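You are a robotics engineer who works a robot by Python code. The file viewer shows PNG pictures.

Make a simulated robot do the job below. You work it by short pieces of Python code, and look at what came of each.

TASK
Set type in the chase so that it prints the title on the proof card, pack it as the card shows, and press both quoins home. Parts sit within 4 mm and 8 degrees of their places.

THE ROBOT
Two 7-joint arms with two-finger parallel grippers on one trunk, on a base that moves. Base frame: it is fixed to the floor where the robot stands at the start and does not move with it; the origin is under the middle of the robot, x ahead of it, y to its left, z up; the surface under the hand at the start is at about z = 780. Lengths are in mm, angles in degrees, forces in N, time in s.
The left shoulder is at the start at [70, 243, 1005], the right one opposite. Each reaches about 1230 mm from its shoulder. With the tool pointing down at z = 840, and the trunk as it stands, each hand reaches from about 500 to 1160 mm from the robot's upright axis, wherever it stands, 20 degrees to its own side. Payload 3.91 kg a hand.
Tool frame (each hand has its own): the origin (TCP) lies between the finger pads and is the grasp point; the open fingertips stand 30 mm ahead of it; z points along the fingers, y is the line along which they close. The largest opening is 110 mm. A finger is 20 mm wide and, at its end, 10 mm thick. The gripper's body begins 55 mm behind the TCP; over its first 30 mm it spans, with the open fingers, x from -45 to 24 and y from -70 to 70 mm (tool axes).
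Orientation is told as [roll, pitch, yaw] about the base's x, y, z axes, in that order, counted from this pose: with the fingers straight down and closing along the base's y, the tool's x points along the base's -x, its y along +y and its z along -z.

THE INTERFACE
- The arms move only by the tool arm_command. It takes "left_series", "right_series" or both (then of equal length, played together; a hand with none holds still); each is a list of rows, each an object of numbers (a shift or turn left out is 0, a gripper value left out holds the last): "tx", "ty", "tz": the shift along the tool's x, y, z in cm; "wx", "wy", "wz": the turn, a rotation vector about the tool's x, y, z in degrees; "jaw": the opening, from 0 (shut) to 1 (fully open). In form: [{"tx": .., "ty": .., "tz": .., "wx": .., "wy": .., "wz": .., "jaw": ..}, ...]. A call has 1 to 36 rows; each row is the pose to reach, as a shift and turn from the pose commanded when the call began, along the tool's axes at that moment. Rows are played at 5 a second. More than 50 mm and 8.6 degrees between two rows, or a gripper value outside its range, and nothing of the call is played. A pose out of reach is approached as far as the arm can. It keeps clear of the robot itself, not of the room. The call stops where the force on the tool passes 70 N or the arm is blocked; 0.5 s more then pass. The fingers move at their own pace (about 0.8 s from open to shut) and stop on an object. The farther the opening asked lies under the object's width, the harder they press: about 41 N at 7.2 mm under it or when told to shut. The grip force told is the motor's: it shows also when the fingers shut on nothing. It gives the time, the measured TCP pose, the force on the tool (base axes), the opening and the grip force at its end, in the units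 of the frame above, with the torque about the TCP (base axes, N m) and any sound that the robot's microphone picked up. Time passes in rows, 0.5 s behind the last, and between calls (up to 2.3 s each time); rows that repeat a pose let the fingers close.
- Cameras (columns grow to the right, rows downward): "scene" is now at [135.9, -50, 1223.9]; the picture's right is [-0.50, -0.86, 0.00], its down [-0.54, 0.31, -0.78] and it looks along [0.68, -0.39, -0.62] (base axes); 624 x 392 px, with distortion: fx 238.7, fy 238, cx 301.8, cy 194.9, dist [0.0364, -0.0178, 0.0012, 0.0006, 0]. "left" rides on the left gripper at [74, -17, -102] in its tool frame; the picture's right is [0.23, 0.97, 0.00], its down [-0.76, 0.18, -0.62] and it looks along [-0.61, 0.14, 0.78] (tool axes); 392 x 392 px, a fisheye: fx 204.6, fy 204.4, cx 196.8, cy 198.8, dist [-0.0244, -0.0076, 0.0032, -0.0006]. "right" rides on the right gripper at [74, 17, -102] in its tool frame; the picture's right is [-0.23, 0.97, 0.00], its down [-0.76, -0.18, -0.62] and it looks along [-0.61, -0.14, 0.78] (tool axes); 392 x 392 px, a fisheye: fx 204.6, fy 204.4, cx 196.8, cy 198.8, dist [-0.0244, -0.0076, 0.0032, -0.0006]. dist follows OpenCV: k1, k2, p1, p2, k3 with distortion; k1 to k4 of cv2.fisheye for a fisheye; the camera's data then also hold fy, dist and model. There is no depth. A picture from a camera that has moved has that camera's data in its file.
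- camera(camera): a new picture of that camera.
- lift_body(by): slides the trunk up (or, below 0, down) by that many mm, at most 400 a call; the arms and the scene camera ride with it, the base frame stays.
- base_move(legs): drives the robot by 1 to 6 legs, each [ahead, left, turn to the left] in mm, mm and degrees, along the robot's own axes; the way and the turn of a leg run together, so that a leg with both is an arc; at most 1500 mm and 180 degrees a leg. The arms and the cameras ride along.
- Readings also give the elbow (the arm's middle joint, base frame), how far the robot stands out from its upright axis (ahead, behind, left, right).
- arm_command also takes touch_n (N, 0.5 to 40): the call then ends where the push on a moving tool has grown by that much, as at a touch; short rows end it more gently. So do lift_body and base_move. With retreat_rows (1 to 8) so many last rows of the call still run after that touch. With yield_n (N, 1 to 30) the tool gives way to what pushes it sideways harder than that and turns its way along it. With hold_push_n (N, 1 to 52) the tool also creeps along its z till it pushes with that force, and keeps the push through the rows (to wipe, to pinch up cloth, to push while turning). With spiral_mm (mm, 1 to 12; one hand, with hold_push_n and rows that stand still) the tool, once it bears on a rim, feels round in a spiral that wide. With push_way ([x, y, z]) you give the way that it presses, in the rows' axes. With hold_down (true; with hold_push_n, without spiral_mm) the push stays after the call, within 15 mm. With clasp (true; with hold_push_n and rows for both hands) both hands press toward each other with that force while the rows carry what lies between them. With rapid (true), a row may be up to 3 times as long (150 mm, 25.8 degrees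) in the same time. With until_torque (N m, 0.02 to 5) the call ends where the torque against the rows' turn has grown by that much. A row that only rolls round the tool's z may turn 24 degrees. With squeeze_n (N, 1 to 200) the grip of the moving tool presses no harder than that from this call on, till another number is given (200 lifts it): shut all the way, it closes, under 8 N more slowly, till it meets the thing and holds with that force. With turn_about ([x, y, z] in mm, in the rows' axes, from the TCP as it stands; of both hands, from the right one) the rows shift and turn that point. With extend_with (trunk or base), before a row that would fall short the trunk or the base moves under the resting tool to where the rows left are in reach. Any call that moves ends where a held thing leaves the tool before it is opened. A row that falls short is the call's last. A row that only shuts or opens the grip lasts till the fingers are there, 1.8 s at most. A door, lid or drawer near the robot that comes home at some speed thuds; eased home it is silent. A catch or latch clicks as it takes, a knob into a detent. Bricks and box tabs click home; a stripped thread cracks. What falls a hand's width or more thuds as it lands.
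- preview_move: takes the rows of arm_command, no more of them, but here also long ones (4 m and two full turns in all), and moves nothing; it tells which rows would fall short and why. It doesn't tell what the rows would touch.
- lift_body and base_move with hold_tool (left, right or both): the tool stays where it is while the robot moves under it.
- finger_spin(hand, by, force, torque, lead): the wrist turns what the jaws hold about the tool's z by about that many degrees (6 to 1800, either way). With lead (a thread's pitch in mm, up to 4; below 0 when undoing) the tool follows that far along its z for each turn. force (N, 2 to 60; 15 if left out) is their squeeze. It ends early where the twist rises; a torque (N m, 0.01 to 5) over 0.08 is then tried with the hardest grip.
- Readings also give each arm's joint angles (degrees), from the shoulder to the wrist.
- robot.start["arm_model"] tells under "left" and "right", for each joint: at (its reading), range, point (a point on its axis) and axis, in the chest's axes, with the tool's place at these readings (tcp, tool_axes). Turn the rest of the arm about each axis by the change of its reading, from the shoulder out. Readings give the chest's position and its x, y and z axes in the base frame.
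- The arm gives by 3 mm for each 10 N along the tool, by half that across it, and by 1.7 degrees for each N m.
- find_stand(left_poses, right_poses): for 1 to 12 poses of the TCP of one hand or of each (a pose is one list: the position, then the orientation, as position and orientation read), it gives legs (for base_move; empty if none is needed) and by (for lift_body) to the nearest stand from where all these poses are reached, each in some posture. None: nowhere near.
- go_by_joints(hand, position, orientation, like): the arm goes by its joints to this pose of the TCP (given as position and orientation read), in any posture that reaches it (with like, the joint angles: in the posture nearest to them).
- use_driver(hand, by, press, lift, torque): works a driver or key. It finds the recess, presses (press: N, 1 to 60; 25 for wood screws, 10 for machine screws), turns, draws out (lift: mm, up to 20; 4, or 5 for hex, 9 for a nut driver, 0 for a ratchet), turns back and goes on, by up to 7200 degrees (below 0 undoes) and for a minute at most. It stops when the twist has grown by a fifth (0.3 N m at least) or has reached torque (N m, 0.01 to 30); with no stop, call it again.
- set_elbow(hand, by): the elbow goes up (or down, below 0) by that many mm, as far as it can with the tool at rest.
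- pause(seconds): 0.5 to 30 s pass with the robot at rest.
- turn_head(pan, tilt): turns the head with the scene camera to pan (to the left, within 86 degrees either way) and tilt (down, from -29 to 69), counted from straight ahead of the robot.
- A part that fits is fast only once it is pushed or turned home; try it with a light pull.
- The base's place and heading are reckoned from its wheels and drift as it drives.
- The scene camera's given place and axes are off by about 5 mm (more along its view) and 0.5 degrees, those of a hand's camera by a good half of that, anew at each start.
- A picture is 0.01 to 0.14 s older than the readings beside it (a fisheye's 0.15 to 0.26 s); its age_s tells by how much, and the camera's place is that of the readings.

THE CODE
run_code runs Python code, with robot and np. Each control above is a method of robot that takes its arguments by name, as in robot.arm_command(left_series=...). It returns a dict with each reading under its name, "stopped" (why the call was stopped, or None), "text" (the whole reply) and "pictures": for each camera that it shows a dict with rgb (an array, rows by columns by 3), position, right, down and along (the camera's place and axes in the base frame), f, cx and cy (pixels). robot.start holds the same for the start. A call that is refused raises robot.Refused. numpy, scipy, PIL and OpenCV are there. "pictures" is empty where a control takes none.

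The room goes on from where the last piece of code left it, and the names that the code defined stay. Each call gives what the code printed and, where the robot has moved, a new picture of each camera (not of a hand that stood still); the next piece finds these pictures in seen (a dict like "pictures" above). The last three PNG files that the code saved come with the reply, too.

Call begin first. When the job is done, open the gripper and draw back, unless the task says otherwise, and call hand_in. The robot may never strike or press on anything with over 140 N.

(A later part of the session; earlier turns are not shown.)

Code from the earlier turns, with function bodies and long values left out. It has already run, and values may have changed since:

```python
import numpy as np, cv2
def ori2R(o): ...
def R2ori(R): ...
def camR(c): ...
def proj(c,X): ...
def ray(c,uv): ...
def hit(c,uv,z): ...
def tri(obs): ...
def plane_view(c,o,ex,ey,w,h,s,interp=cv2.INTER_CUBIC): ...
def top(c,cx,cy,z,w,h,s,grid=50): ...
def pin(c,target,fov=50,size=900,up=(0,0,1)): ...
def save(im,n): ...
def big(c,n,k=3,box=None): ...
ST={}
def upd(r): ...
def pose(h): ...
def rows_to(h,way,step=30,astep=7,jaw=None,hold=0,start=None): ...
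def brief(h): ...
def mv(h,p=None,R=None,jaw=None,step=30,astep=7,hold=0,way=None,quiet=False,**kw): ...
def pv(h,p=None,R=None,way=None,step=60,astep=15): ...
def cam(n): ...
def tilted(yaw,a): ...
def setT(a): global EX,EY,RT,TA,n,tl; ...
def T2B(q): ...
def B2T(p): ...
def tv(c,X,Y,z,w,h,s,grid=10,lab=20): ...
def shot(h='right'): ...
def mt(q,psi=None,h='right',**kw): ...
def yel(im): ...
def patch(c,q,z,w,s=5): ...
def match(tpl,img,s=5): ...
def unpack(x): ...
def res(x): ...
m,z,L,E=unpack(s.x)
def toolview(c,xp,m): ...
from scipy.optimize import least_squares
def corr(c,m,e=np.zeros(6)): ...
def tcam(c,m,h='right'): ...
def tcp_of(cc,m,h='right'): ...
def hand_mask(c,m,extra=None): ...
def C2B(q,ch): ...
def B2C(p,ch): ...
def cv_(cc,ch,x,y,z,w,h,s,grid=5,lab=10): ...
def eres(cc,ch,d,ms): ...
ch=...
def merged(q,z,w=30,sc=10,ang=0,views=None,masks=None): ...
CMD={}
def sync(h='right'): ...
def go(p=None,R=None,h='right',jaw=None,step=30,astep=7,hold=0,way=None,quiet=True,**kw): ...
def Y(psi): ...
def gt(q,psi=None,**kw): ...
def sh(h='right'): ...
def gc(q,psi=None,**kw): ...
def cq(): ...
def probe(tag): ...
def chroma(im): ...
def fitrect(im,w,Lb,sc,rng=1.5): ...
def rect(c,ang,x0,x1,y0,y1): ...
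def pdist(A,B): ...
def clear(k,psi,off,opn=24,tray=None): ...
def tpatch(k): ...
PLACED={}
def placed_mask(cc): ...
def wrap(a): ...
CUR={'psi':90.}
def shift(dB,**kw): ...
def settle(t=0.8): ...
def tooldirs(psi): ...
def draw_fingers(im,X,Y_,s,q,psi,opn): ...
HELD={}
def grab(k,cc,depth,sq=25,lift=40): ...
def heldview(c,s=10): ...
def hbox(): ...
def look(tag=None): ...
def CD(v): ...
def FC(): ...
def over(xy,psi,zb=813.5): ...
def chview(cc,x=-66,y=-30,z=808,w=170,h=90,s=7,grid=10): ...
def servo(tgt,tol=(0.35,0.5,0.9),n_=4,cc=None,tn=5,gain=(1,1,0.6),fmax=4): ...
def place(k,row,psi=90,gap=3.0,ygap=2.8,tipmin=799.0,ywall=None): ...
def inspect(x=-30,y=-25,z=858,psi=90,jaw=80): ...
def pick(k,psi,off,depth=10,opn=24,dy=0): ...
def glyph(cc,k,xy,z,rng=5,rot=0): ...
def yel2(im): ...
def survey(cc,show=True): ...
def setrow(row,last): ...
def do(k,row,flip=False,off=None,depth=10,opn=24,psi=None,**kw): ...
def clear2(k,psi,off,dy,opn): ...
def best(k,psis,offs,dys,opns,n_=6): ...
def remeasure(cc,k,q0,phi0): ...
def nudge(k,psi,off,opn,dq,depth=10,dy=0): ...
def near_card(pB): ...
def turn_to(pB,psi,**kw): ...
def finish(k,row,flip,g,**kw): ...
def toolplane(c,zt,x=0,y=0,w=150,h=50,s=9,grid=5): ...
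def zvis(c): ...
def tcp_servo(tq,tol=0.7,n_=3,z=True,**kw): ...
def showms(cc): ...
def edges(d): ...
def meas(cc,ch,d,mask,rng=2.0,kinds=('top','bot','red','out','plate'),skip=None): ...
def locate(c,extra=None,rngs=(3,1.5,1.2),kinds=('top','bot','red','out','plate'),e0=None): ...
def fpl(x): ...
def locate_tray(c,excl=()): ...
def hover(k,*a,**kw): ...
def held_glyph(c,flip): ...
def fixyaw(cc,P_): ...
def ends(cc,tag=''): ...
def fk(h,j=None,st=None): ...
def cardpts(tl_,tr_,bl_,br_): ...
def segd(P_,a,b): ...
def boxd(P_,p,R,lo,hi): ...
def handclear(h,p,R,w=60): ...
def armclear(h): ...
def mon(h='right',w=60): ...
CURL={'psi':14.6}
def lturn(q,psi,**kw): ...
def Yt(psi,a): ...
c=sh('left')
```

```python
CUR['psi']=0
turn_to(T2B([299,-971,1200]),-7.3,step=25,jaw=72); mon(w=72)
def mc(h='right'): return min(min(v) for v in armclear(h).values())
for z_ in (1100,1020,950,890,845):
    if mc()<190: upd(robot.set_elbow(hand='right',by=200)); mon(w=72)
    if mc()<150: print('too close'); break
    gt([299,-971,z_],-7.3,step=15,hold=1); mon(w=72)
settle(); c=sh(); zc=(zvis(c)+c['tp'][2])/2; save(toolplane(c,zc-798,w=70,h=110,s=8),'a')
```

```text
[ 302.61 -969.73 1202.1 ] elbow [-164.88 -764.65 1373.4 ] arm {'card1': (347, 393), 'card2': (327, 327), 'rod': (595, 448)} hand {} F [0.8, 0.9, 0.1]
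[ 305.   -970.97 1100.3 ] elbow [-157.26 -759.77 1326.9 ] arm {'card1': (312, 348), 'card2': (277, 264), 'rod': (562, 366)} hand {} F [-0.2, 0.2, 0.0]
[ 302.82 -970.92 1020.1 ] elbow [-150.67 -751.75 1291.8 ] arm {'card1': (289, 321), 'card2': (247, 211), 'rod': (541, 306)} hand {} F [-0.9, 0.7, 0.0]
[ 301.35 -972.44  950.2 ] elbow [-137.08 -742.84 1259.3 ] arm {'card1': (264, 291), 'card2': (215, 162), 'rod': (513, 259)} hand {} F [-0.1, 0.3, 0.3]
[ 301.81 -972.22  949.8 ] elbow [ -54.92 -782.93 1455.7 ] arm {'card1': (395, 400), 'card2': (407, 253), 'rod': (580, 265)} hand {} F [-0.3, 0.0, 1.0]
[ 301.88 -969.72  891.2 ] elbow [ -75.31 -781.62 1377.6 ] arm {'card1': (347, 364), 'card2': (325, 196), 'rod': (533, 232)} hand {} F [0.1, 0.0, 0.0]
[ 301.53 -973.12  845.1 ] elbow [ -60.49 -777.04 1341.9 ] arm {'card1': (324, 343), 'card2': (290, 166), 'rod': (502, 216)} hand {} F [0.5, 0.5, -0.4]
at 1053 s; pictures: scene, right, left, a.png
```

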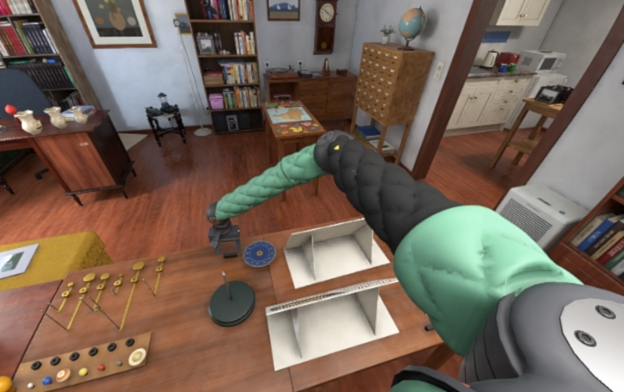

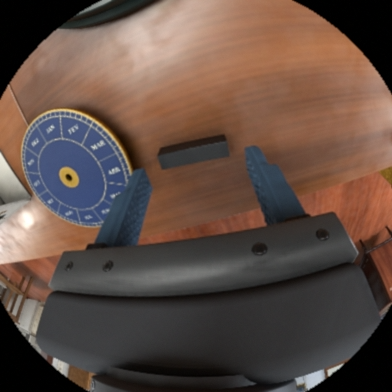

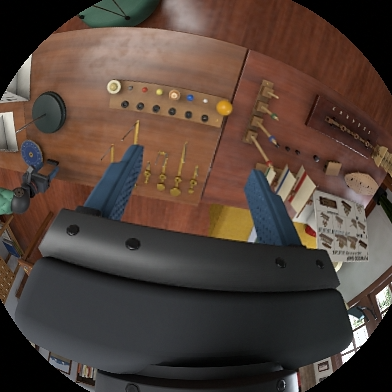

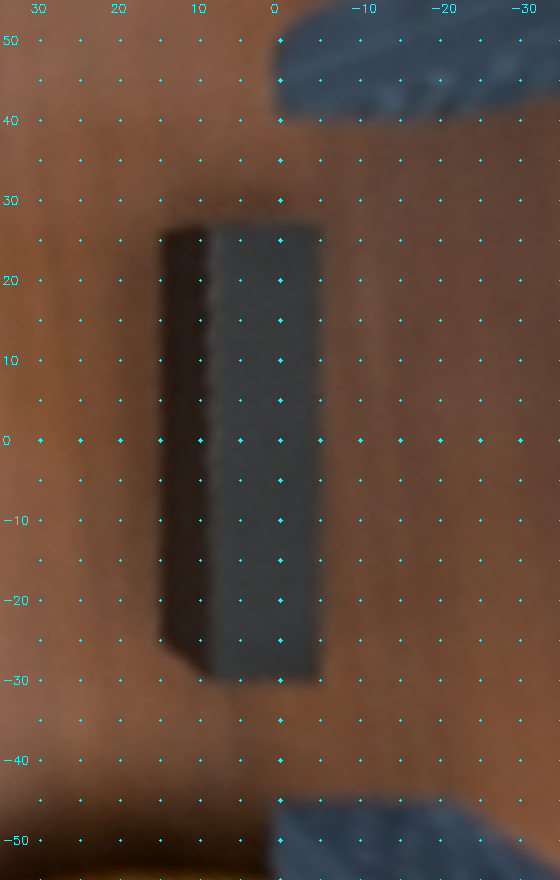

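```python
Rc_=CMD['right'][1]
r=shift(Rc_@np.array([-1.2,-1.5,0])+[0,0,829-zc],step=4,hold=2,touch_n=4); mon(w=72)
c=sh(); zc=(zvis(c)+c['tp'][2])/2; print(zc)
r=shift([0,0,821.5-zc],step=2,hold=2,touch_n=4); mon(w=72)
go(jaw=0,hold=7,squeeze_n=35,quiet=False); c2=sh(); zg=(zvis(c2)+c2['tp'][2])/2; print(zg)
shift([0,0,15],step=4); shift([0,0,45],step=10,hold=1); mon(w=56); c3=sh()
save(np.hstack([toolplane(c_,zg-800,w=60,h=84,s=10) for c_ in (c2,c3)]),'a')
```

```text
[ 301.04 -972.83  830.2 ] elbow [ -56.91 -776.11 1330.2 ] arm {'card1': (319, 336), 'card2': (282, 158), 'rod': (490, 210)} hand {} F [1.1, 0.2, 0.3]
829.9808107347917
[ 299.79 -973.57  821.1 ] elbow [ -54.11 -772.17 1325.9 ] arm {'card1': (314, 332), 'card2': (275, 152), 'rod': (483, 208)} hand {} F [0.8, 0.5, -0.7]
t=1058.2 right p=[1017.8, 44.4, 820.9] o=[-0.3, 0.3, -21.9] F=[-0.1, 1.5, 2.3] M=[0.07, 0.01, 0.01] w=55.4 gf=32.6 el=[733.3, -246.0, 1322.2] j=[80.6, 20.5, -123.7, 71.0, 93.3, -52.1, 73.8] stop=None
   >> right joints allow a turn about the tool's z of: [100.0, -240.0] | stops so far: 1, the hardest at 119 N
820.2773572779831
[ 302.76 -972.69  881.  ] elbow [ -68.59 -781.22 1369.7 ] arm {'card1': (341, 361), 'card2': (317, 191), 'rod': (527, 231)} hand {} F [-0.4, 0.7, -1.5]
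at 1061 s; pictures: scene, right, a.png
```

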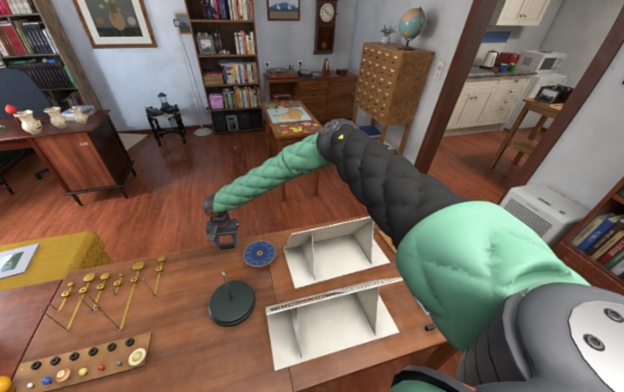

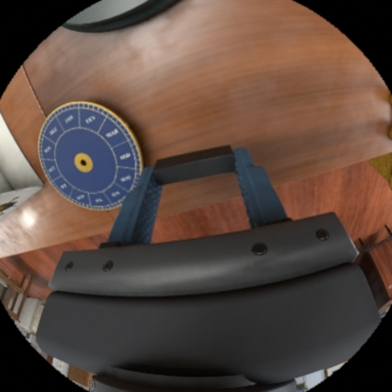

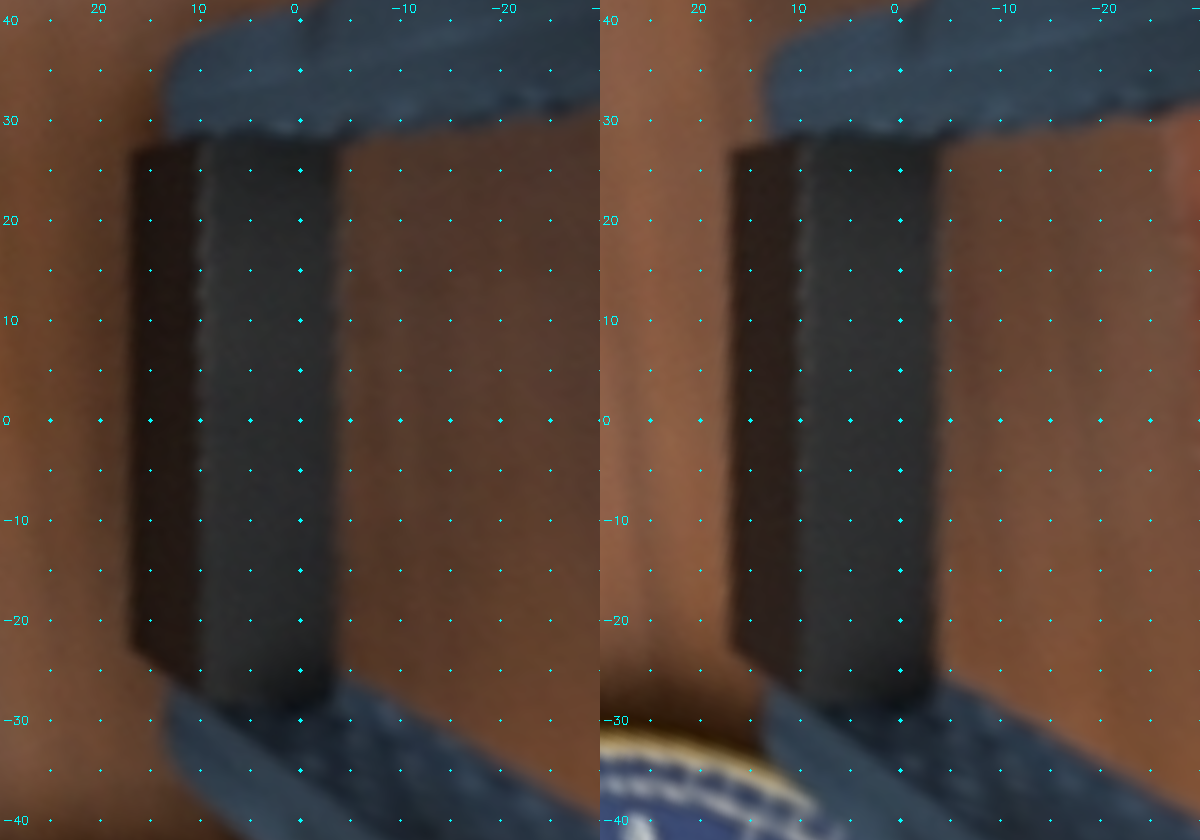

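```python
HELD.update(k='Q2',x=3.5,top=19.5,H=21,w=14,L=56)
gt([299,-971,1200],-7.3,step=20); mon(w=56)
gt([-200,-800,1200],-7.3,step=30); mon(w=56)
x_,y_,h_=ST['robot x, y, heading']
upd(robot.base_move(legs=[[2.9-x_,-y_,-h_]])); sync('left'); sync('right'); print(ST['robot x, y, heading'],ST['stopped'],ST['right_grip_width'])
turn_to(T2B([-445,-660,900]),0,step=25,hold=2); mon(w=56)
c=sh(); cc=corr(c,m); save(cv_(cc,ch,-66,-30,797,260,200,5,grid=10,lab=20),'a')
```

```text
[ 304.35 -971.66 1200.  ] elbow [-135.47 -760.92 1550.7 ] arm {'card1': (437, 520), 'card2': (492, 415), 'rod': (670, 459)} hand {} F [0.1, 0.3, -1.5]
[-196.05 -798.92 1199.9 ] elbow [-533.81 -420.23 1430.1 ] arm {'card1': (436, 383), 'card2': (561, 338), 'rod': (747, 641)} hand {} F [-0.3, -0.1, -1.0]
[-2.1, 7.9, 0.1] None 55.4
[-444.79 -662.    896.6 ] elbow [-702.54 -356.81 1400.2 ] arm {'card1': (524, 244), 'card2': (655, 171), 'rod': (924, 757)} hand {} F [0.8, -0.7, -0.8]
at 1076 s; pictures: scene, right, left, a.png
```

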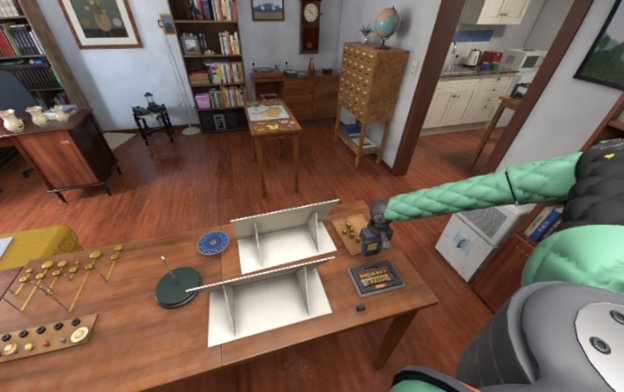

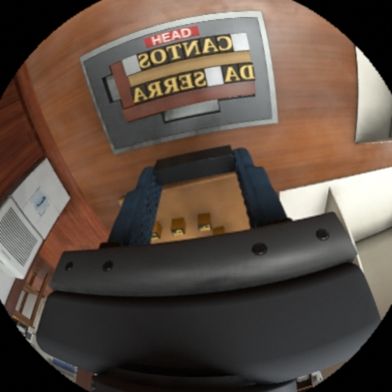

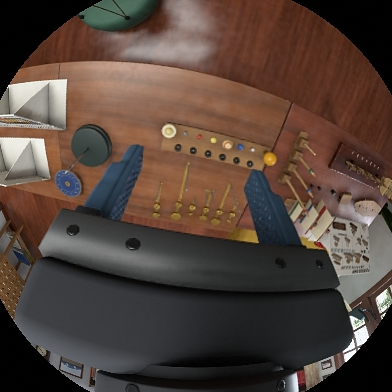

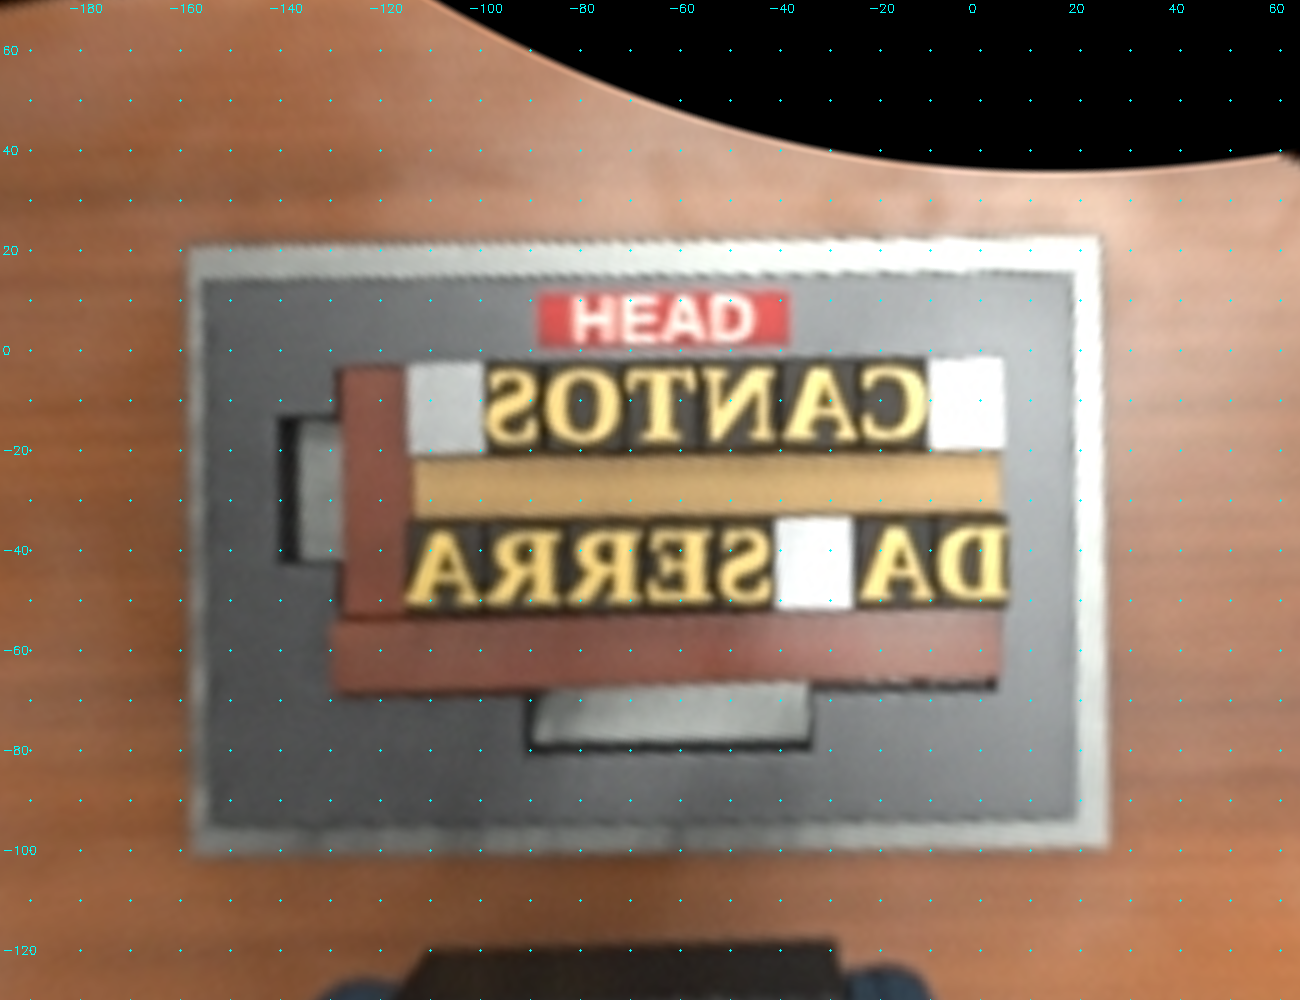

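```python
ch=np.r_[B2T(C2B([3,-2.2,0],ch))[:2],ch[2]+0.65]
def refit(cs):
    global ch
    ccs=[locate(c_,extra=hbox() if HELD else None) for c_ in cs]
    def f(x):
        out=[]
        for c_,k_ in zip(cs,ccs):
            pts=np.array([[0,0,800],[-130,0,800],[0,-65,800],[-130,-65,800.]]); Pc=(C2B(pts,ch)-k_['position'])@camR(k_)
            c0=corr(c_,m); out.append((c0['position']+Pc@camR(c0).T-C2B(pts,x))[:,:2].ravel())
        return np.concatenate(out)
    ch=least_squares(f,ch).x; print(ch,[(k_['n'],round(k_['med'],2)) for k_ in ccs])
cs=[c]
for q,psi in [([-60,-60,875],0),([-70,-20,875],-60),([30,45,870],-90+0)]:
    turn_to(C2B(q,ch),psi+ch[2],step=20,hold=2,astep=8); cs.append(sh())
refit(cs[:3]); refit(cs[:3])
turn_to(T2B([-330,-505,872]),90,step=20,hold=2,astep=8); cE=sh(); mon(w=56)
save(np.hstack([tv(corr(cs[3],m),-335,-502,800,60,60,10,grid=5,lab=10),tv(corr(cE,m),-335,-502,800,60,60,10,grid=5,lab=10)]),'a')
```

```text
[-377.62 -566.43   -0.92] [(339, 0.14), (223, 0.15), (198, 0.15)]
[-377.63 -566.44   -0.92] [(340, 0.14), (220, 0.15), (188, 0.15)]
[-329.46 -504.54  871.6 ] elbow [-698.17 -360.12 1375.7 ] arm {'card1': (515, 109), 'card2': (640, 298), 'rod': (923, 682)} hand {'card1': {'body': 55, 'cam': 129, 'fing': 109, 'wrist': 56}} F [0.9, -0.1, -1.0]
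at 1086 s; pictures: scene, right, a.png
```

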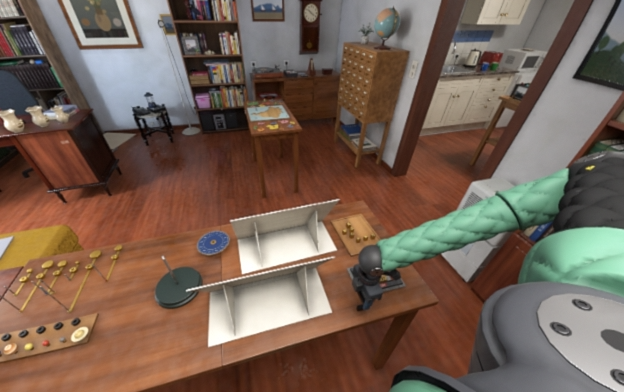

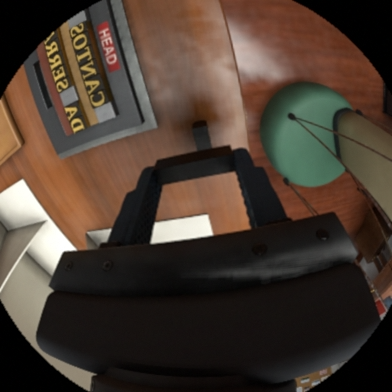

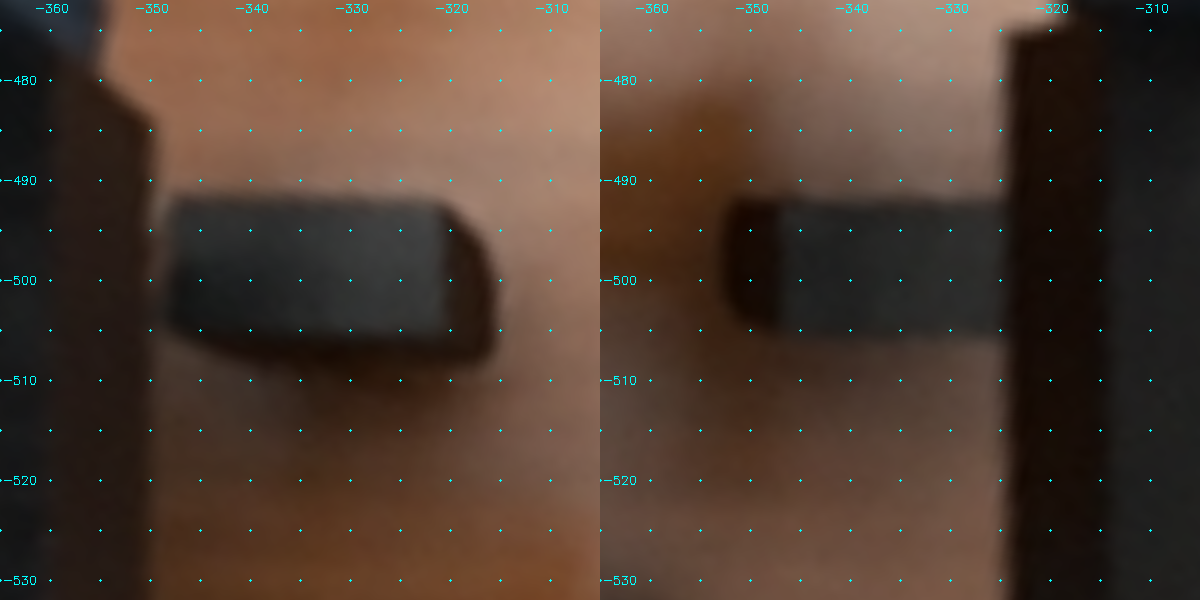

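```python
HELD.update(k='Q2',x=3.3,top=20.3,H=20.3,w=14,L=56)
go(T2B([-400,-560,880]),step=20)
xy=np.array([-65.7,-71.0]); cc=over(xy,0,zb=812)
r=shift(CD(np.r_[xy,802]-cc['pc']),step=2,hold=3,touch_n=2.5); cc=look('low')
cc=servo([-65.7,-70.2,799],tol=(0.3,0.6,0.8),cc=cc,tn=3,back=True,n_=5); print(cc['pc'],cc['psi'],cc['rp'],FC())
save(np.hstack([chview(cc,-66,-66,797.3,90,50,10,5),chview(cc,-66,-66,cc['pc'][2]+20.3,90,50,10,5)]),'a')
```

```text
over [-65.99 -70.93 811.87] psi 0.0 e [ 0.67 -0.53 -0.88]
  low tcp [-66.42 -75.   842.81] piece [-66.42 -71.7  802.21] psi 0.0 n 234 med 0.14 sd [0.11 0.11 0.17] e [ 0.6  -0.74 -0.05] F [-0.25  0.14 -1.5 ]
[-66.12 -69.97 798.89] 0.01200378186524631 [-0.01  0.17] [-0.09  0.7  -0.9 ]
at 1098 s; pictures: scene, right, a.png
```

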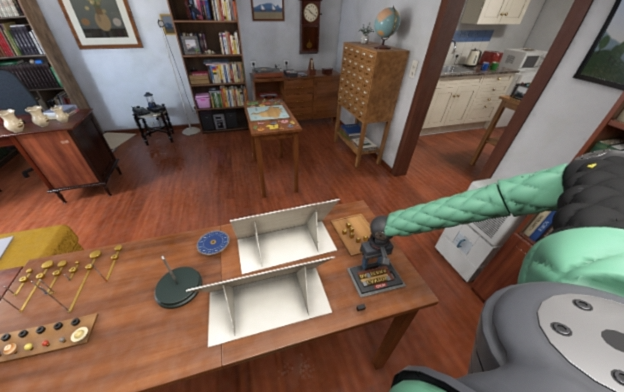

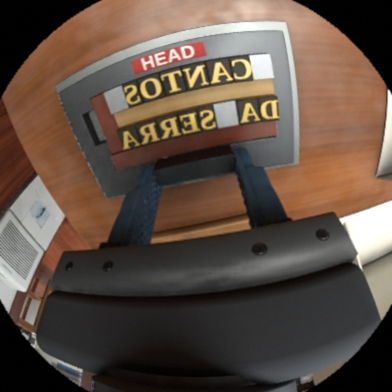

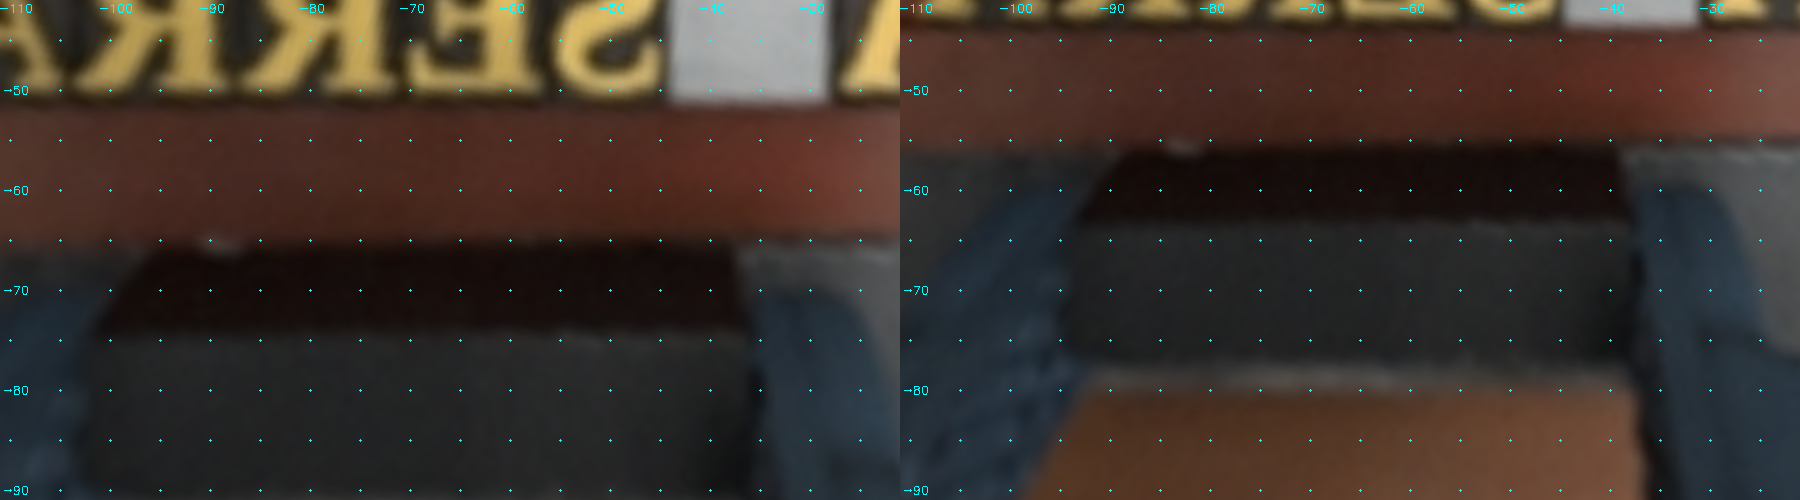

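```python
r=shift(CD([0.3,0,-9.5]),step=0.6,hold=2,touch_n=3.5); cc=look('in'); print(ST['right_moment'])
save(np.hstack([chview(cc,-66,-66,797.3,90,50,10,5),chview(cc,-66,-66,cc['pc'][2]+20.3,90,50,10,5)]),'a')
```

```text
t=1100.6 right p=[506.2, -591.5, 838.1] o=[-0.1, 0.1, -15.4] F=[0.4, 0.5, -1.3] M=[-0.01, 0.03, -0.01] w=55.4 gf=32.4 el=[179.6, -766.4, 1376.4] j=[73.4, 80.4, -118.9, 106.6, 70.3, -48.0, 49.9] stop=stopped in row 8 (right hand): the force on the tool changed by as much as was asked; the commanded pose now lies on the row's line, as far along as the tool got
   >> right joints allow a turn about the tool's z of: [120.0, -220.0] | stops so far: 1, the hardest at 119 N | stopped in row 8 (right hand): the force on the tool changed by as much as was asked; the commanded pose now lies on the row's line, as far along as the tool got
  in tcp [-65.15 -73.82 836.47] piece [-65.15 -70.52 795.87] psi 0.0 n 235 med 0.13 sd [0.1  0.11 0.17] e [ 0.94 -0.74 -0.68] F [ 0.59 -0.25 -1.3 ]
[-0.01, 0.03, -0.01]
at 1101 s; pictures: scene, right, a.png
```

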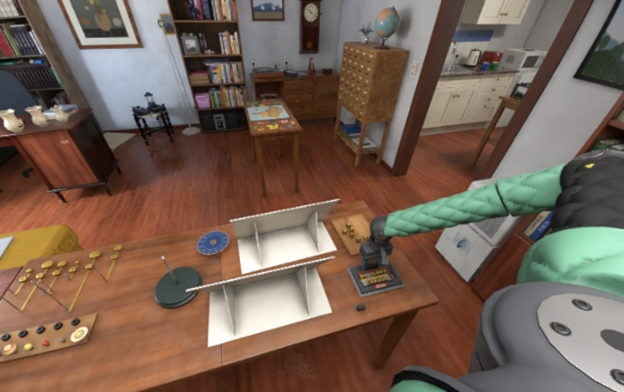

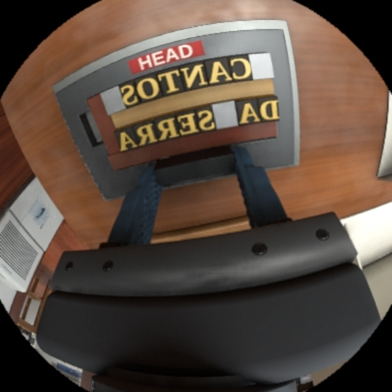

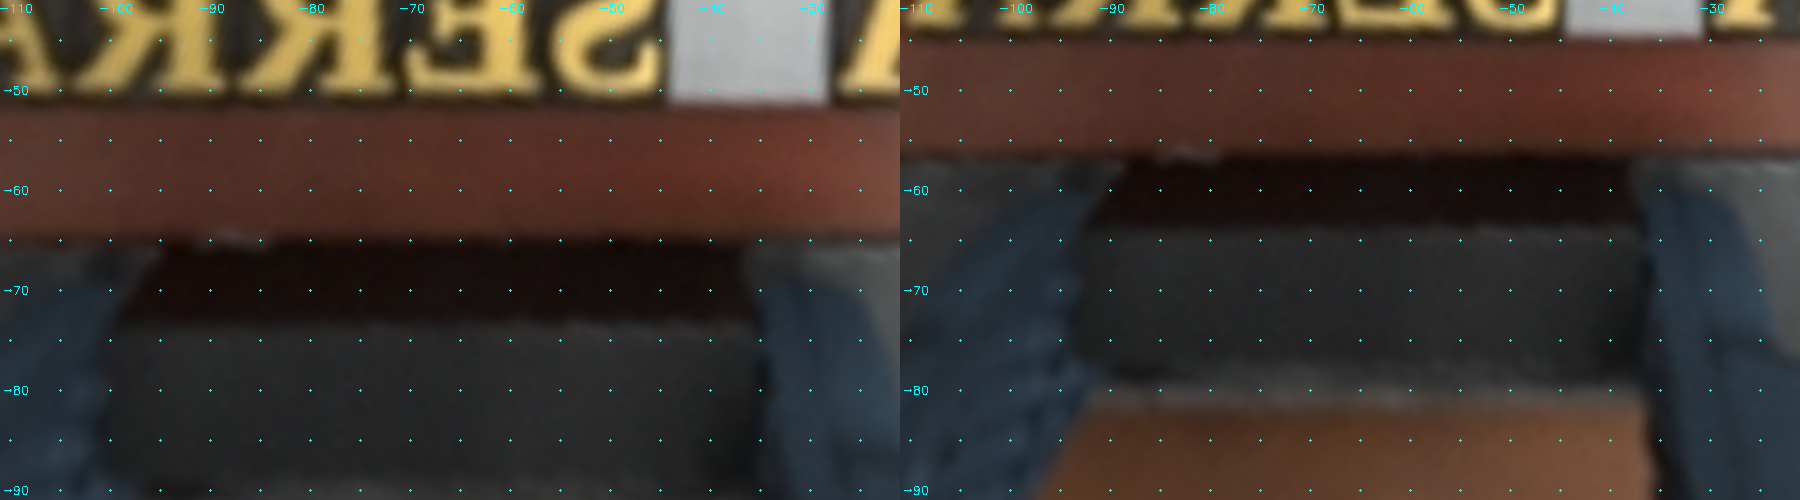

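```python
import inspect as _I
print(HELD, ch, CUR)
cc=look('q')
print(cc['q'],cc.get('pc'))
print(FC())
save(chview(cc,-65,-65,797.3,110,70,8,10),'a')
```

```text
{'k': 'Q2', 'x': 3.3, 'top': 20.3, 'H': 20.3, 'w': 14, 'L': 56} [-377.63 -566.44   -0.92] {'psi': np.float64(-0.9221402743346073)}
  q tcp [-65.15 -73.82 836.45] piece [-65.15 -70.52 795.85] psi 0.0 n 235 med 0.14 sd [0.1  0.11 0.17] e [ 0.94 -0.75 -0.7 ] F [ 0.59 -0.25 -1.3 ]
[-65.15 -73.82 836.45] [-65.15 -70.52 795.85]
[ 0.59 -0.25 -1.3 ]
at 1101 s; pictures: a.png
```

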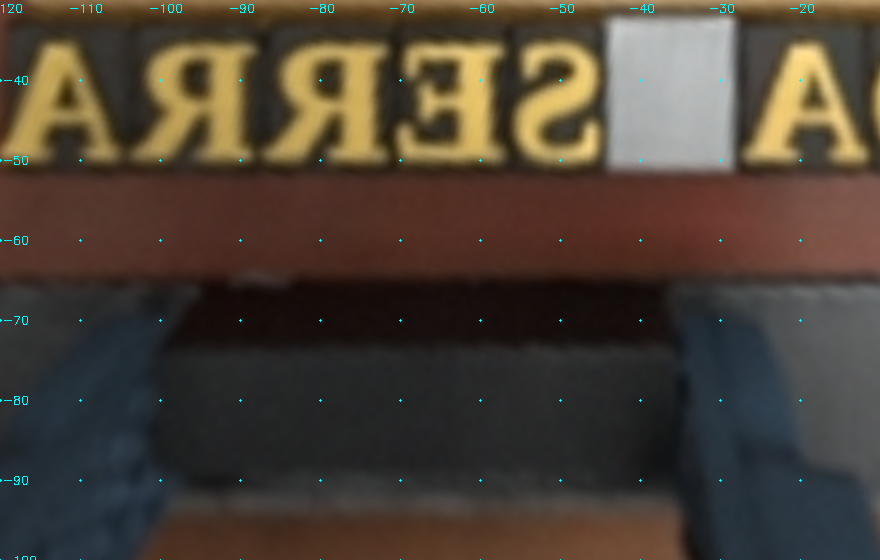

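```python
r=shift(CD(np.array([-0.7,0.4,1.5])),step=3)
settle()
cc=look('q1')
im=cc['rgb'] if 'rgb' in cc else None
print(cc.keys())
from PIL import Image
save(np.array(Image.fromarray(cc['rgb']).resize((1176,1176),Image.LANCZOS)),'b')
save(chview(cc,-65,-65,797.3,110,70,8,10),'a')
```

```text
q1 tcp [-66.78 -72.69 837.58] piece [-66.79 -69.39 796.98] psi 0.1 n 235 med 0.14 sd [0.11 0.11 0.18] e [ 1.02 -0.26 -1.2 ] F [ 0.16  1.29 -1.2 ]
dict_keys(['position', 'right', 'down', 'along', 'f', 'cx', 'cy', 'fy', 'dist', 'model', 'age_s', 'rgb', 'tp', 'tR', 'w', 'cmd', 'q', 'pB', 'RB', 'e', 'n', 'med', 'sd', 'psi', 'rp', 'ms', 'pc'])
at 1102 s; pictures: scene, b.png, a.png
```

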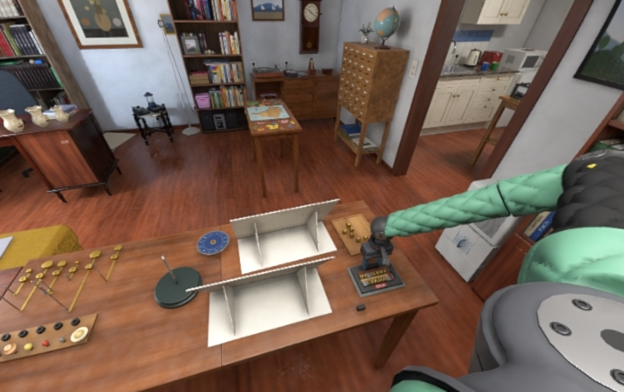

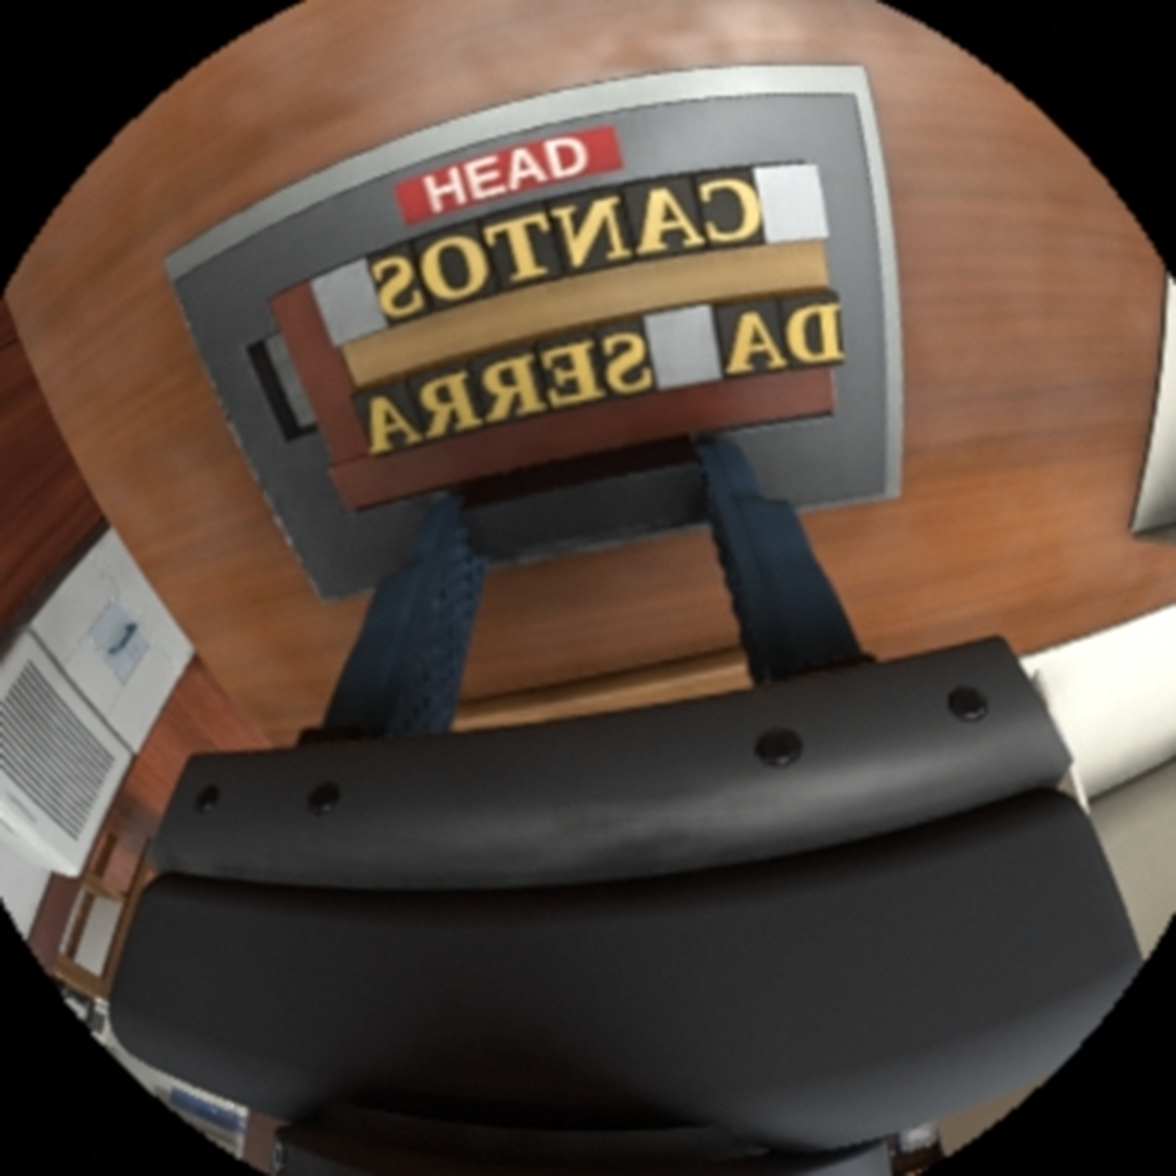

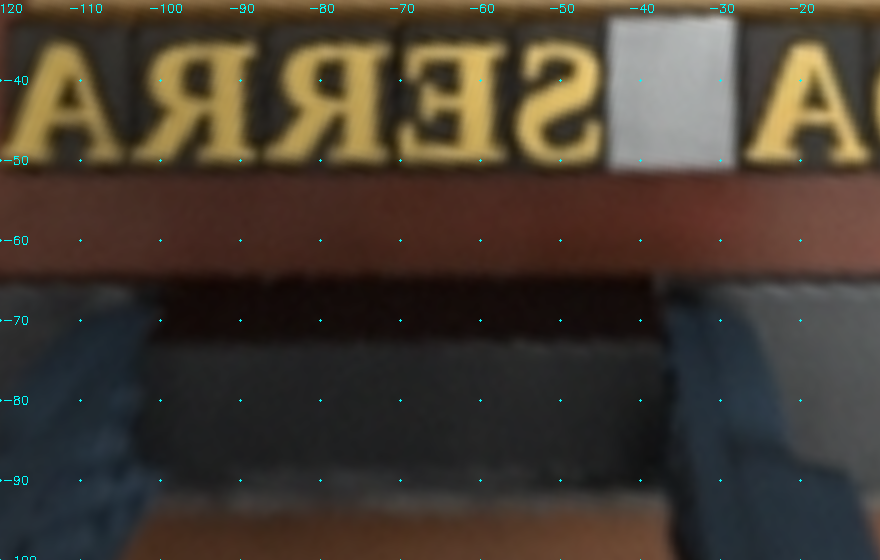

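```python
cc=servo(np.array([-65.8,-69.85,797.8]),tol=(0.3,0.45,1.5),cc=cc,tn=5,n_=4)
print(cc['pc'])
```

```text
[-65.77 -69.72 797.24]
at 1103 s; pictures: scene
```

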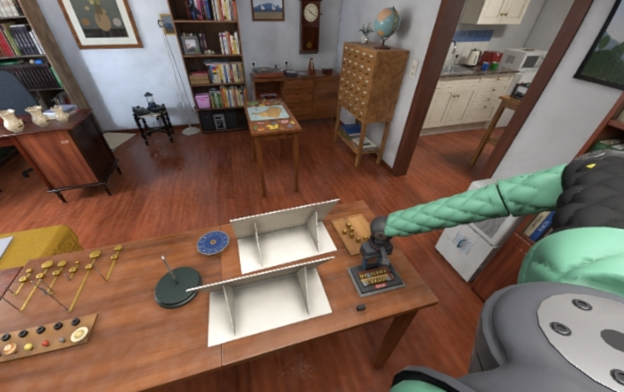

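```python
r=shift(np.array([0,0,-6.]),step=1.0,touch_n=5)
print(r['stopped']); print(r['text'][:900])
settle()
cc=look('q2')
save(chview(cc,-65,-65,797.3,110,70,8,10),'a')
```

```text
None
t: 1104.2
left_position: [642.8, 479.4, 1301.0]
left_orientation: [0.3, 0.0, -14.2]
left_force: [0.6, 0.1, 0.0]
left_moment: [-0.02, 0.04, 0.0]
left_grip_width: 80.4
left_finger_force: 0.0
left_joint angles: [86.3, 76.7, -77.8, 116.0, -87.3, 97.9, -154.9]
left_elbow: [226.5, 764.6, 1422.4]
right_position: [505.5, -591.7, 834.5]
right_orientation: [-0.1, 0.0, -15.5]
right_force: [2.4, -2.6, 0.5]
right_moment: [-0.01, -0.06, 0.04]
right_grip_width: 55.4
right_finger_force: 32.8
right_joint angles: [72.9, 80.3, -118.8, 106.4, 69.9, -47.5, 50.3]
right_elbow: [181.9, -764.7, 1372.0]
right joints allow a turn about the tool's z of: [120.0, -220.0]
trunk travel left (down, up): [-871.0, 69.0]
robot x, y, heading: [-1.8, 8.1, 0.1]
stands out: [704.0, 270.0, 846.0, 854.0]
chest position: [6.4, 2.9, 1425.4]
chest axes: [[1.0, -0.0003, -0.0065], [0.0003, 1.0, 0.0005], [0.0065, -0.0005, 1.0]]
head p
  q2 tcp [-65.68 -72.99 832.62] piece [-65.68 -69.69 792.02] psi 0.0 n 221 med 0.13 sd [0.11 0.1  0.18] e [-0.07 -0.53 -0.57] F [ 0.2  -2.95  0.3 ]
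at 1105 s; pictures: scene, right, a.png
```

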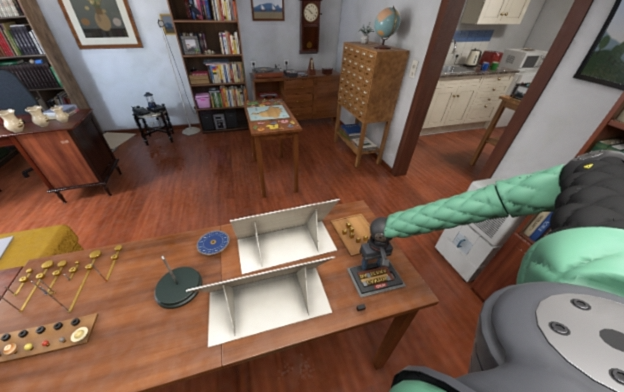

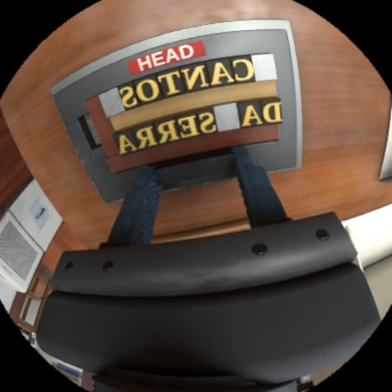

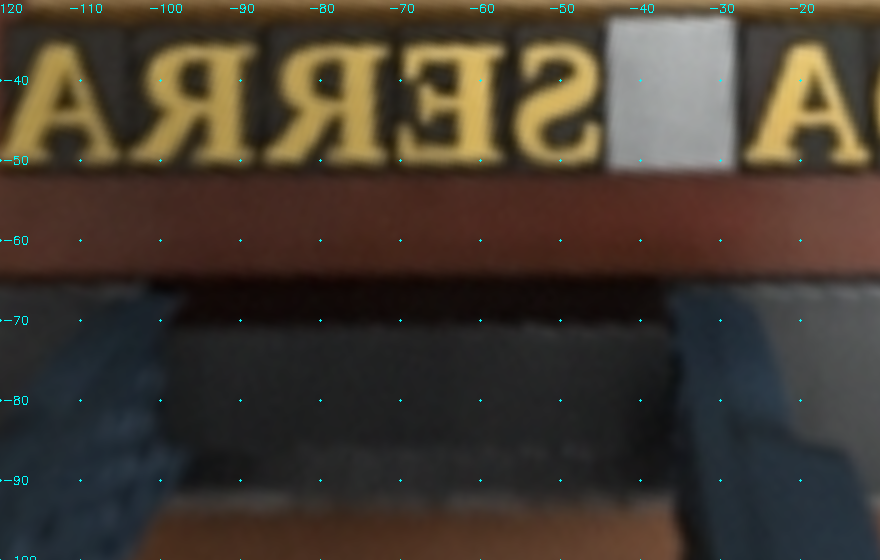

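```python
r=shift(CD(np.array([0,-0.2,-3.2])),step=0.8,touch_n=5)
print(r['stopped'], r['right_force'])
settle()
cc=look('q3')
save(chview(cc,-65,-65,797.3,110,70,8,10),'a')
```

```text
None [3.9, -0.1, 0.1]
  q3 tcp [-66.54 -73.   829.26] piece [-66.54 -69.7  788.66] psi 0.0 n 196 med 0.13 sd [0.08 0.09 0.17] e [ 0.12 -0.74  0.63] F [ 0.89 -3.59 -0.8 ]
at 1107 s; pictures: scene, right, a.png
```

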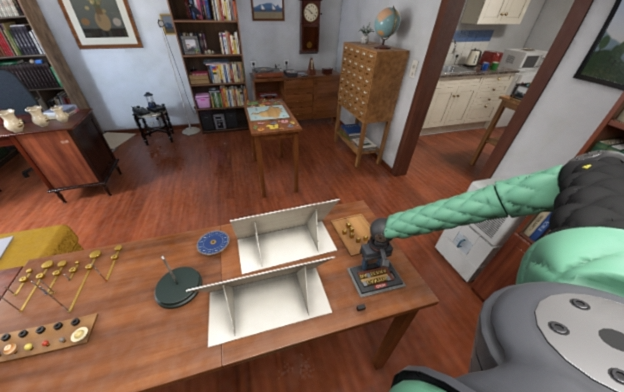

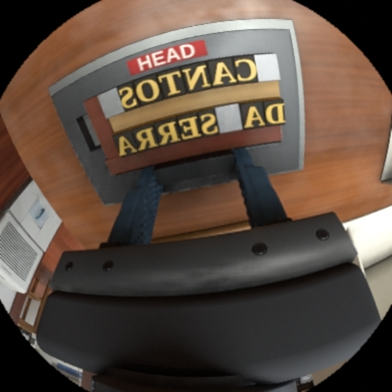

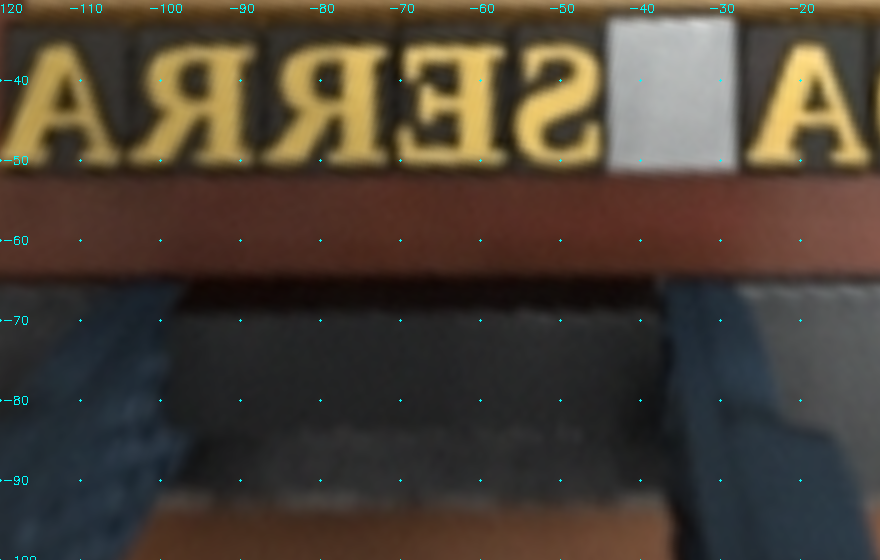

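```python
r=go(jaw=67,hold=4)
print(r['stopped'], r['right_force'], r['right_grip_width'], [l for l in r['text'].split('\n') if 'sound' in l or 'hear' in l])
HELD.clear()
cc=look('rel')
save(chview(cc,-65,-65,797.3,110,70,8,10),'a')
```

```text
None [0.6, -0.1, -0.1] 67.1 []
  rel tcp [-67.14 -72.1  828.79] piece None psi 0.0 n 193 med 0.13 sd [0.08 0.09 0.16] e [-0.37 -0.06 -0.75] F [ 0.06 -0.6  -0.1 ]
at 1109 s; pictures: scene, right, a.png
```

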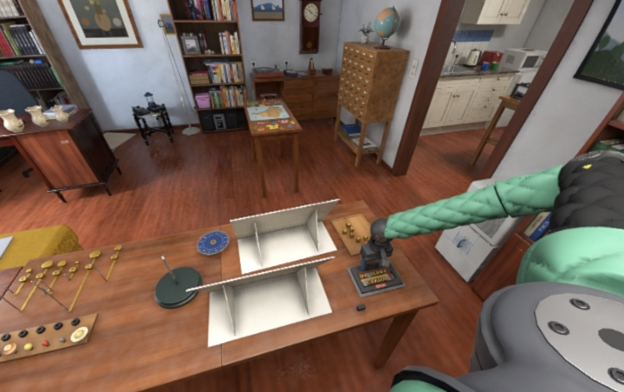

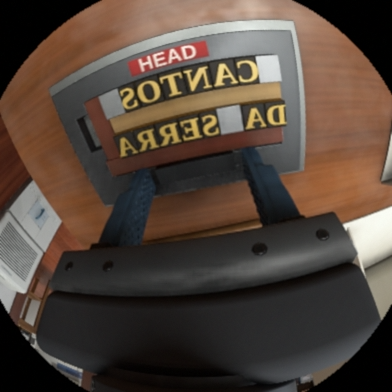

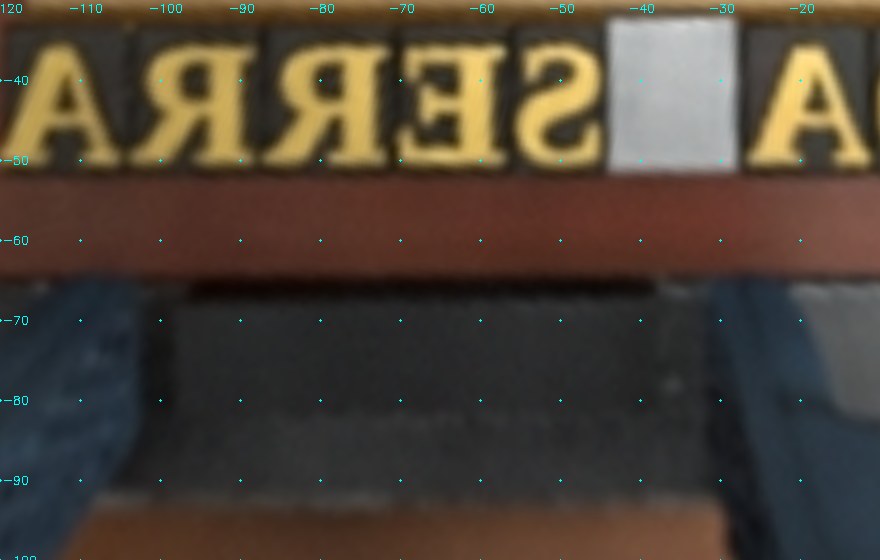

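```python
r=shift(np.array([0,0,25.]),step=6,touch_n=6)
print(r['stopped'], r['right_force'])
settle()
PLACED['Q2']=(-65.8,-69.9,56,14,805)
cc=look('up')
save(chview(cc,-65,-55,797.3,170,110,6,10),'a')
save(np.array(Image.fromarray(cc['rgb']).resize((1176,1176),Image.LANCZOS)),'b')
c_q2a=cc
```

```text
None [0.0, 0.2, -0.1]
  up tcp [-66.05 -73.53 853.73] piece None psi 0.0 n 242 med 0.13 sd [0.13 0.13 0.15] e [ 0.67  0.42 -0.06] F [-0.09  0.7   0.4 ]
at 1111 s; pictures: scene, right, a.png, b.png
```

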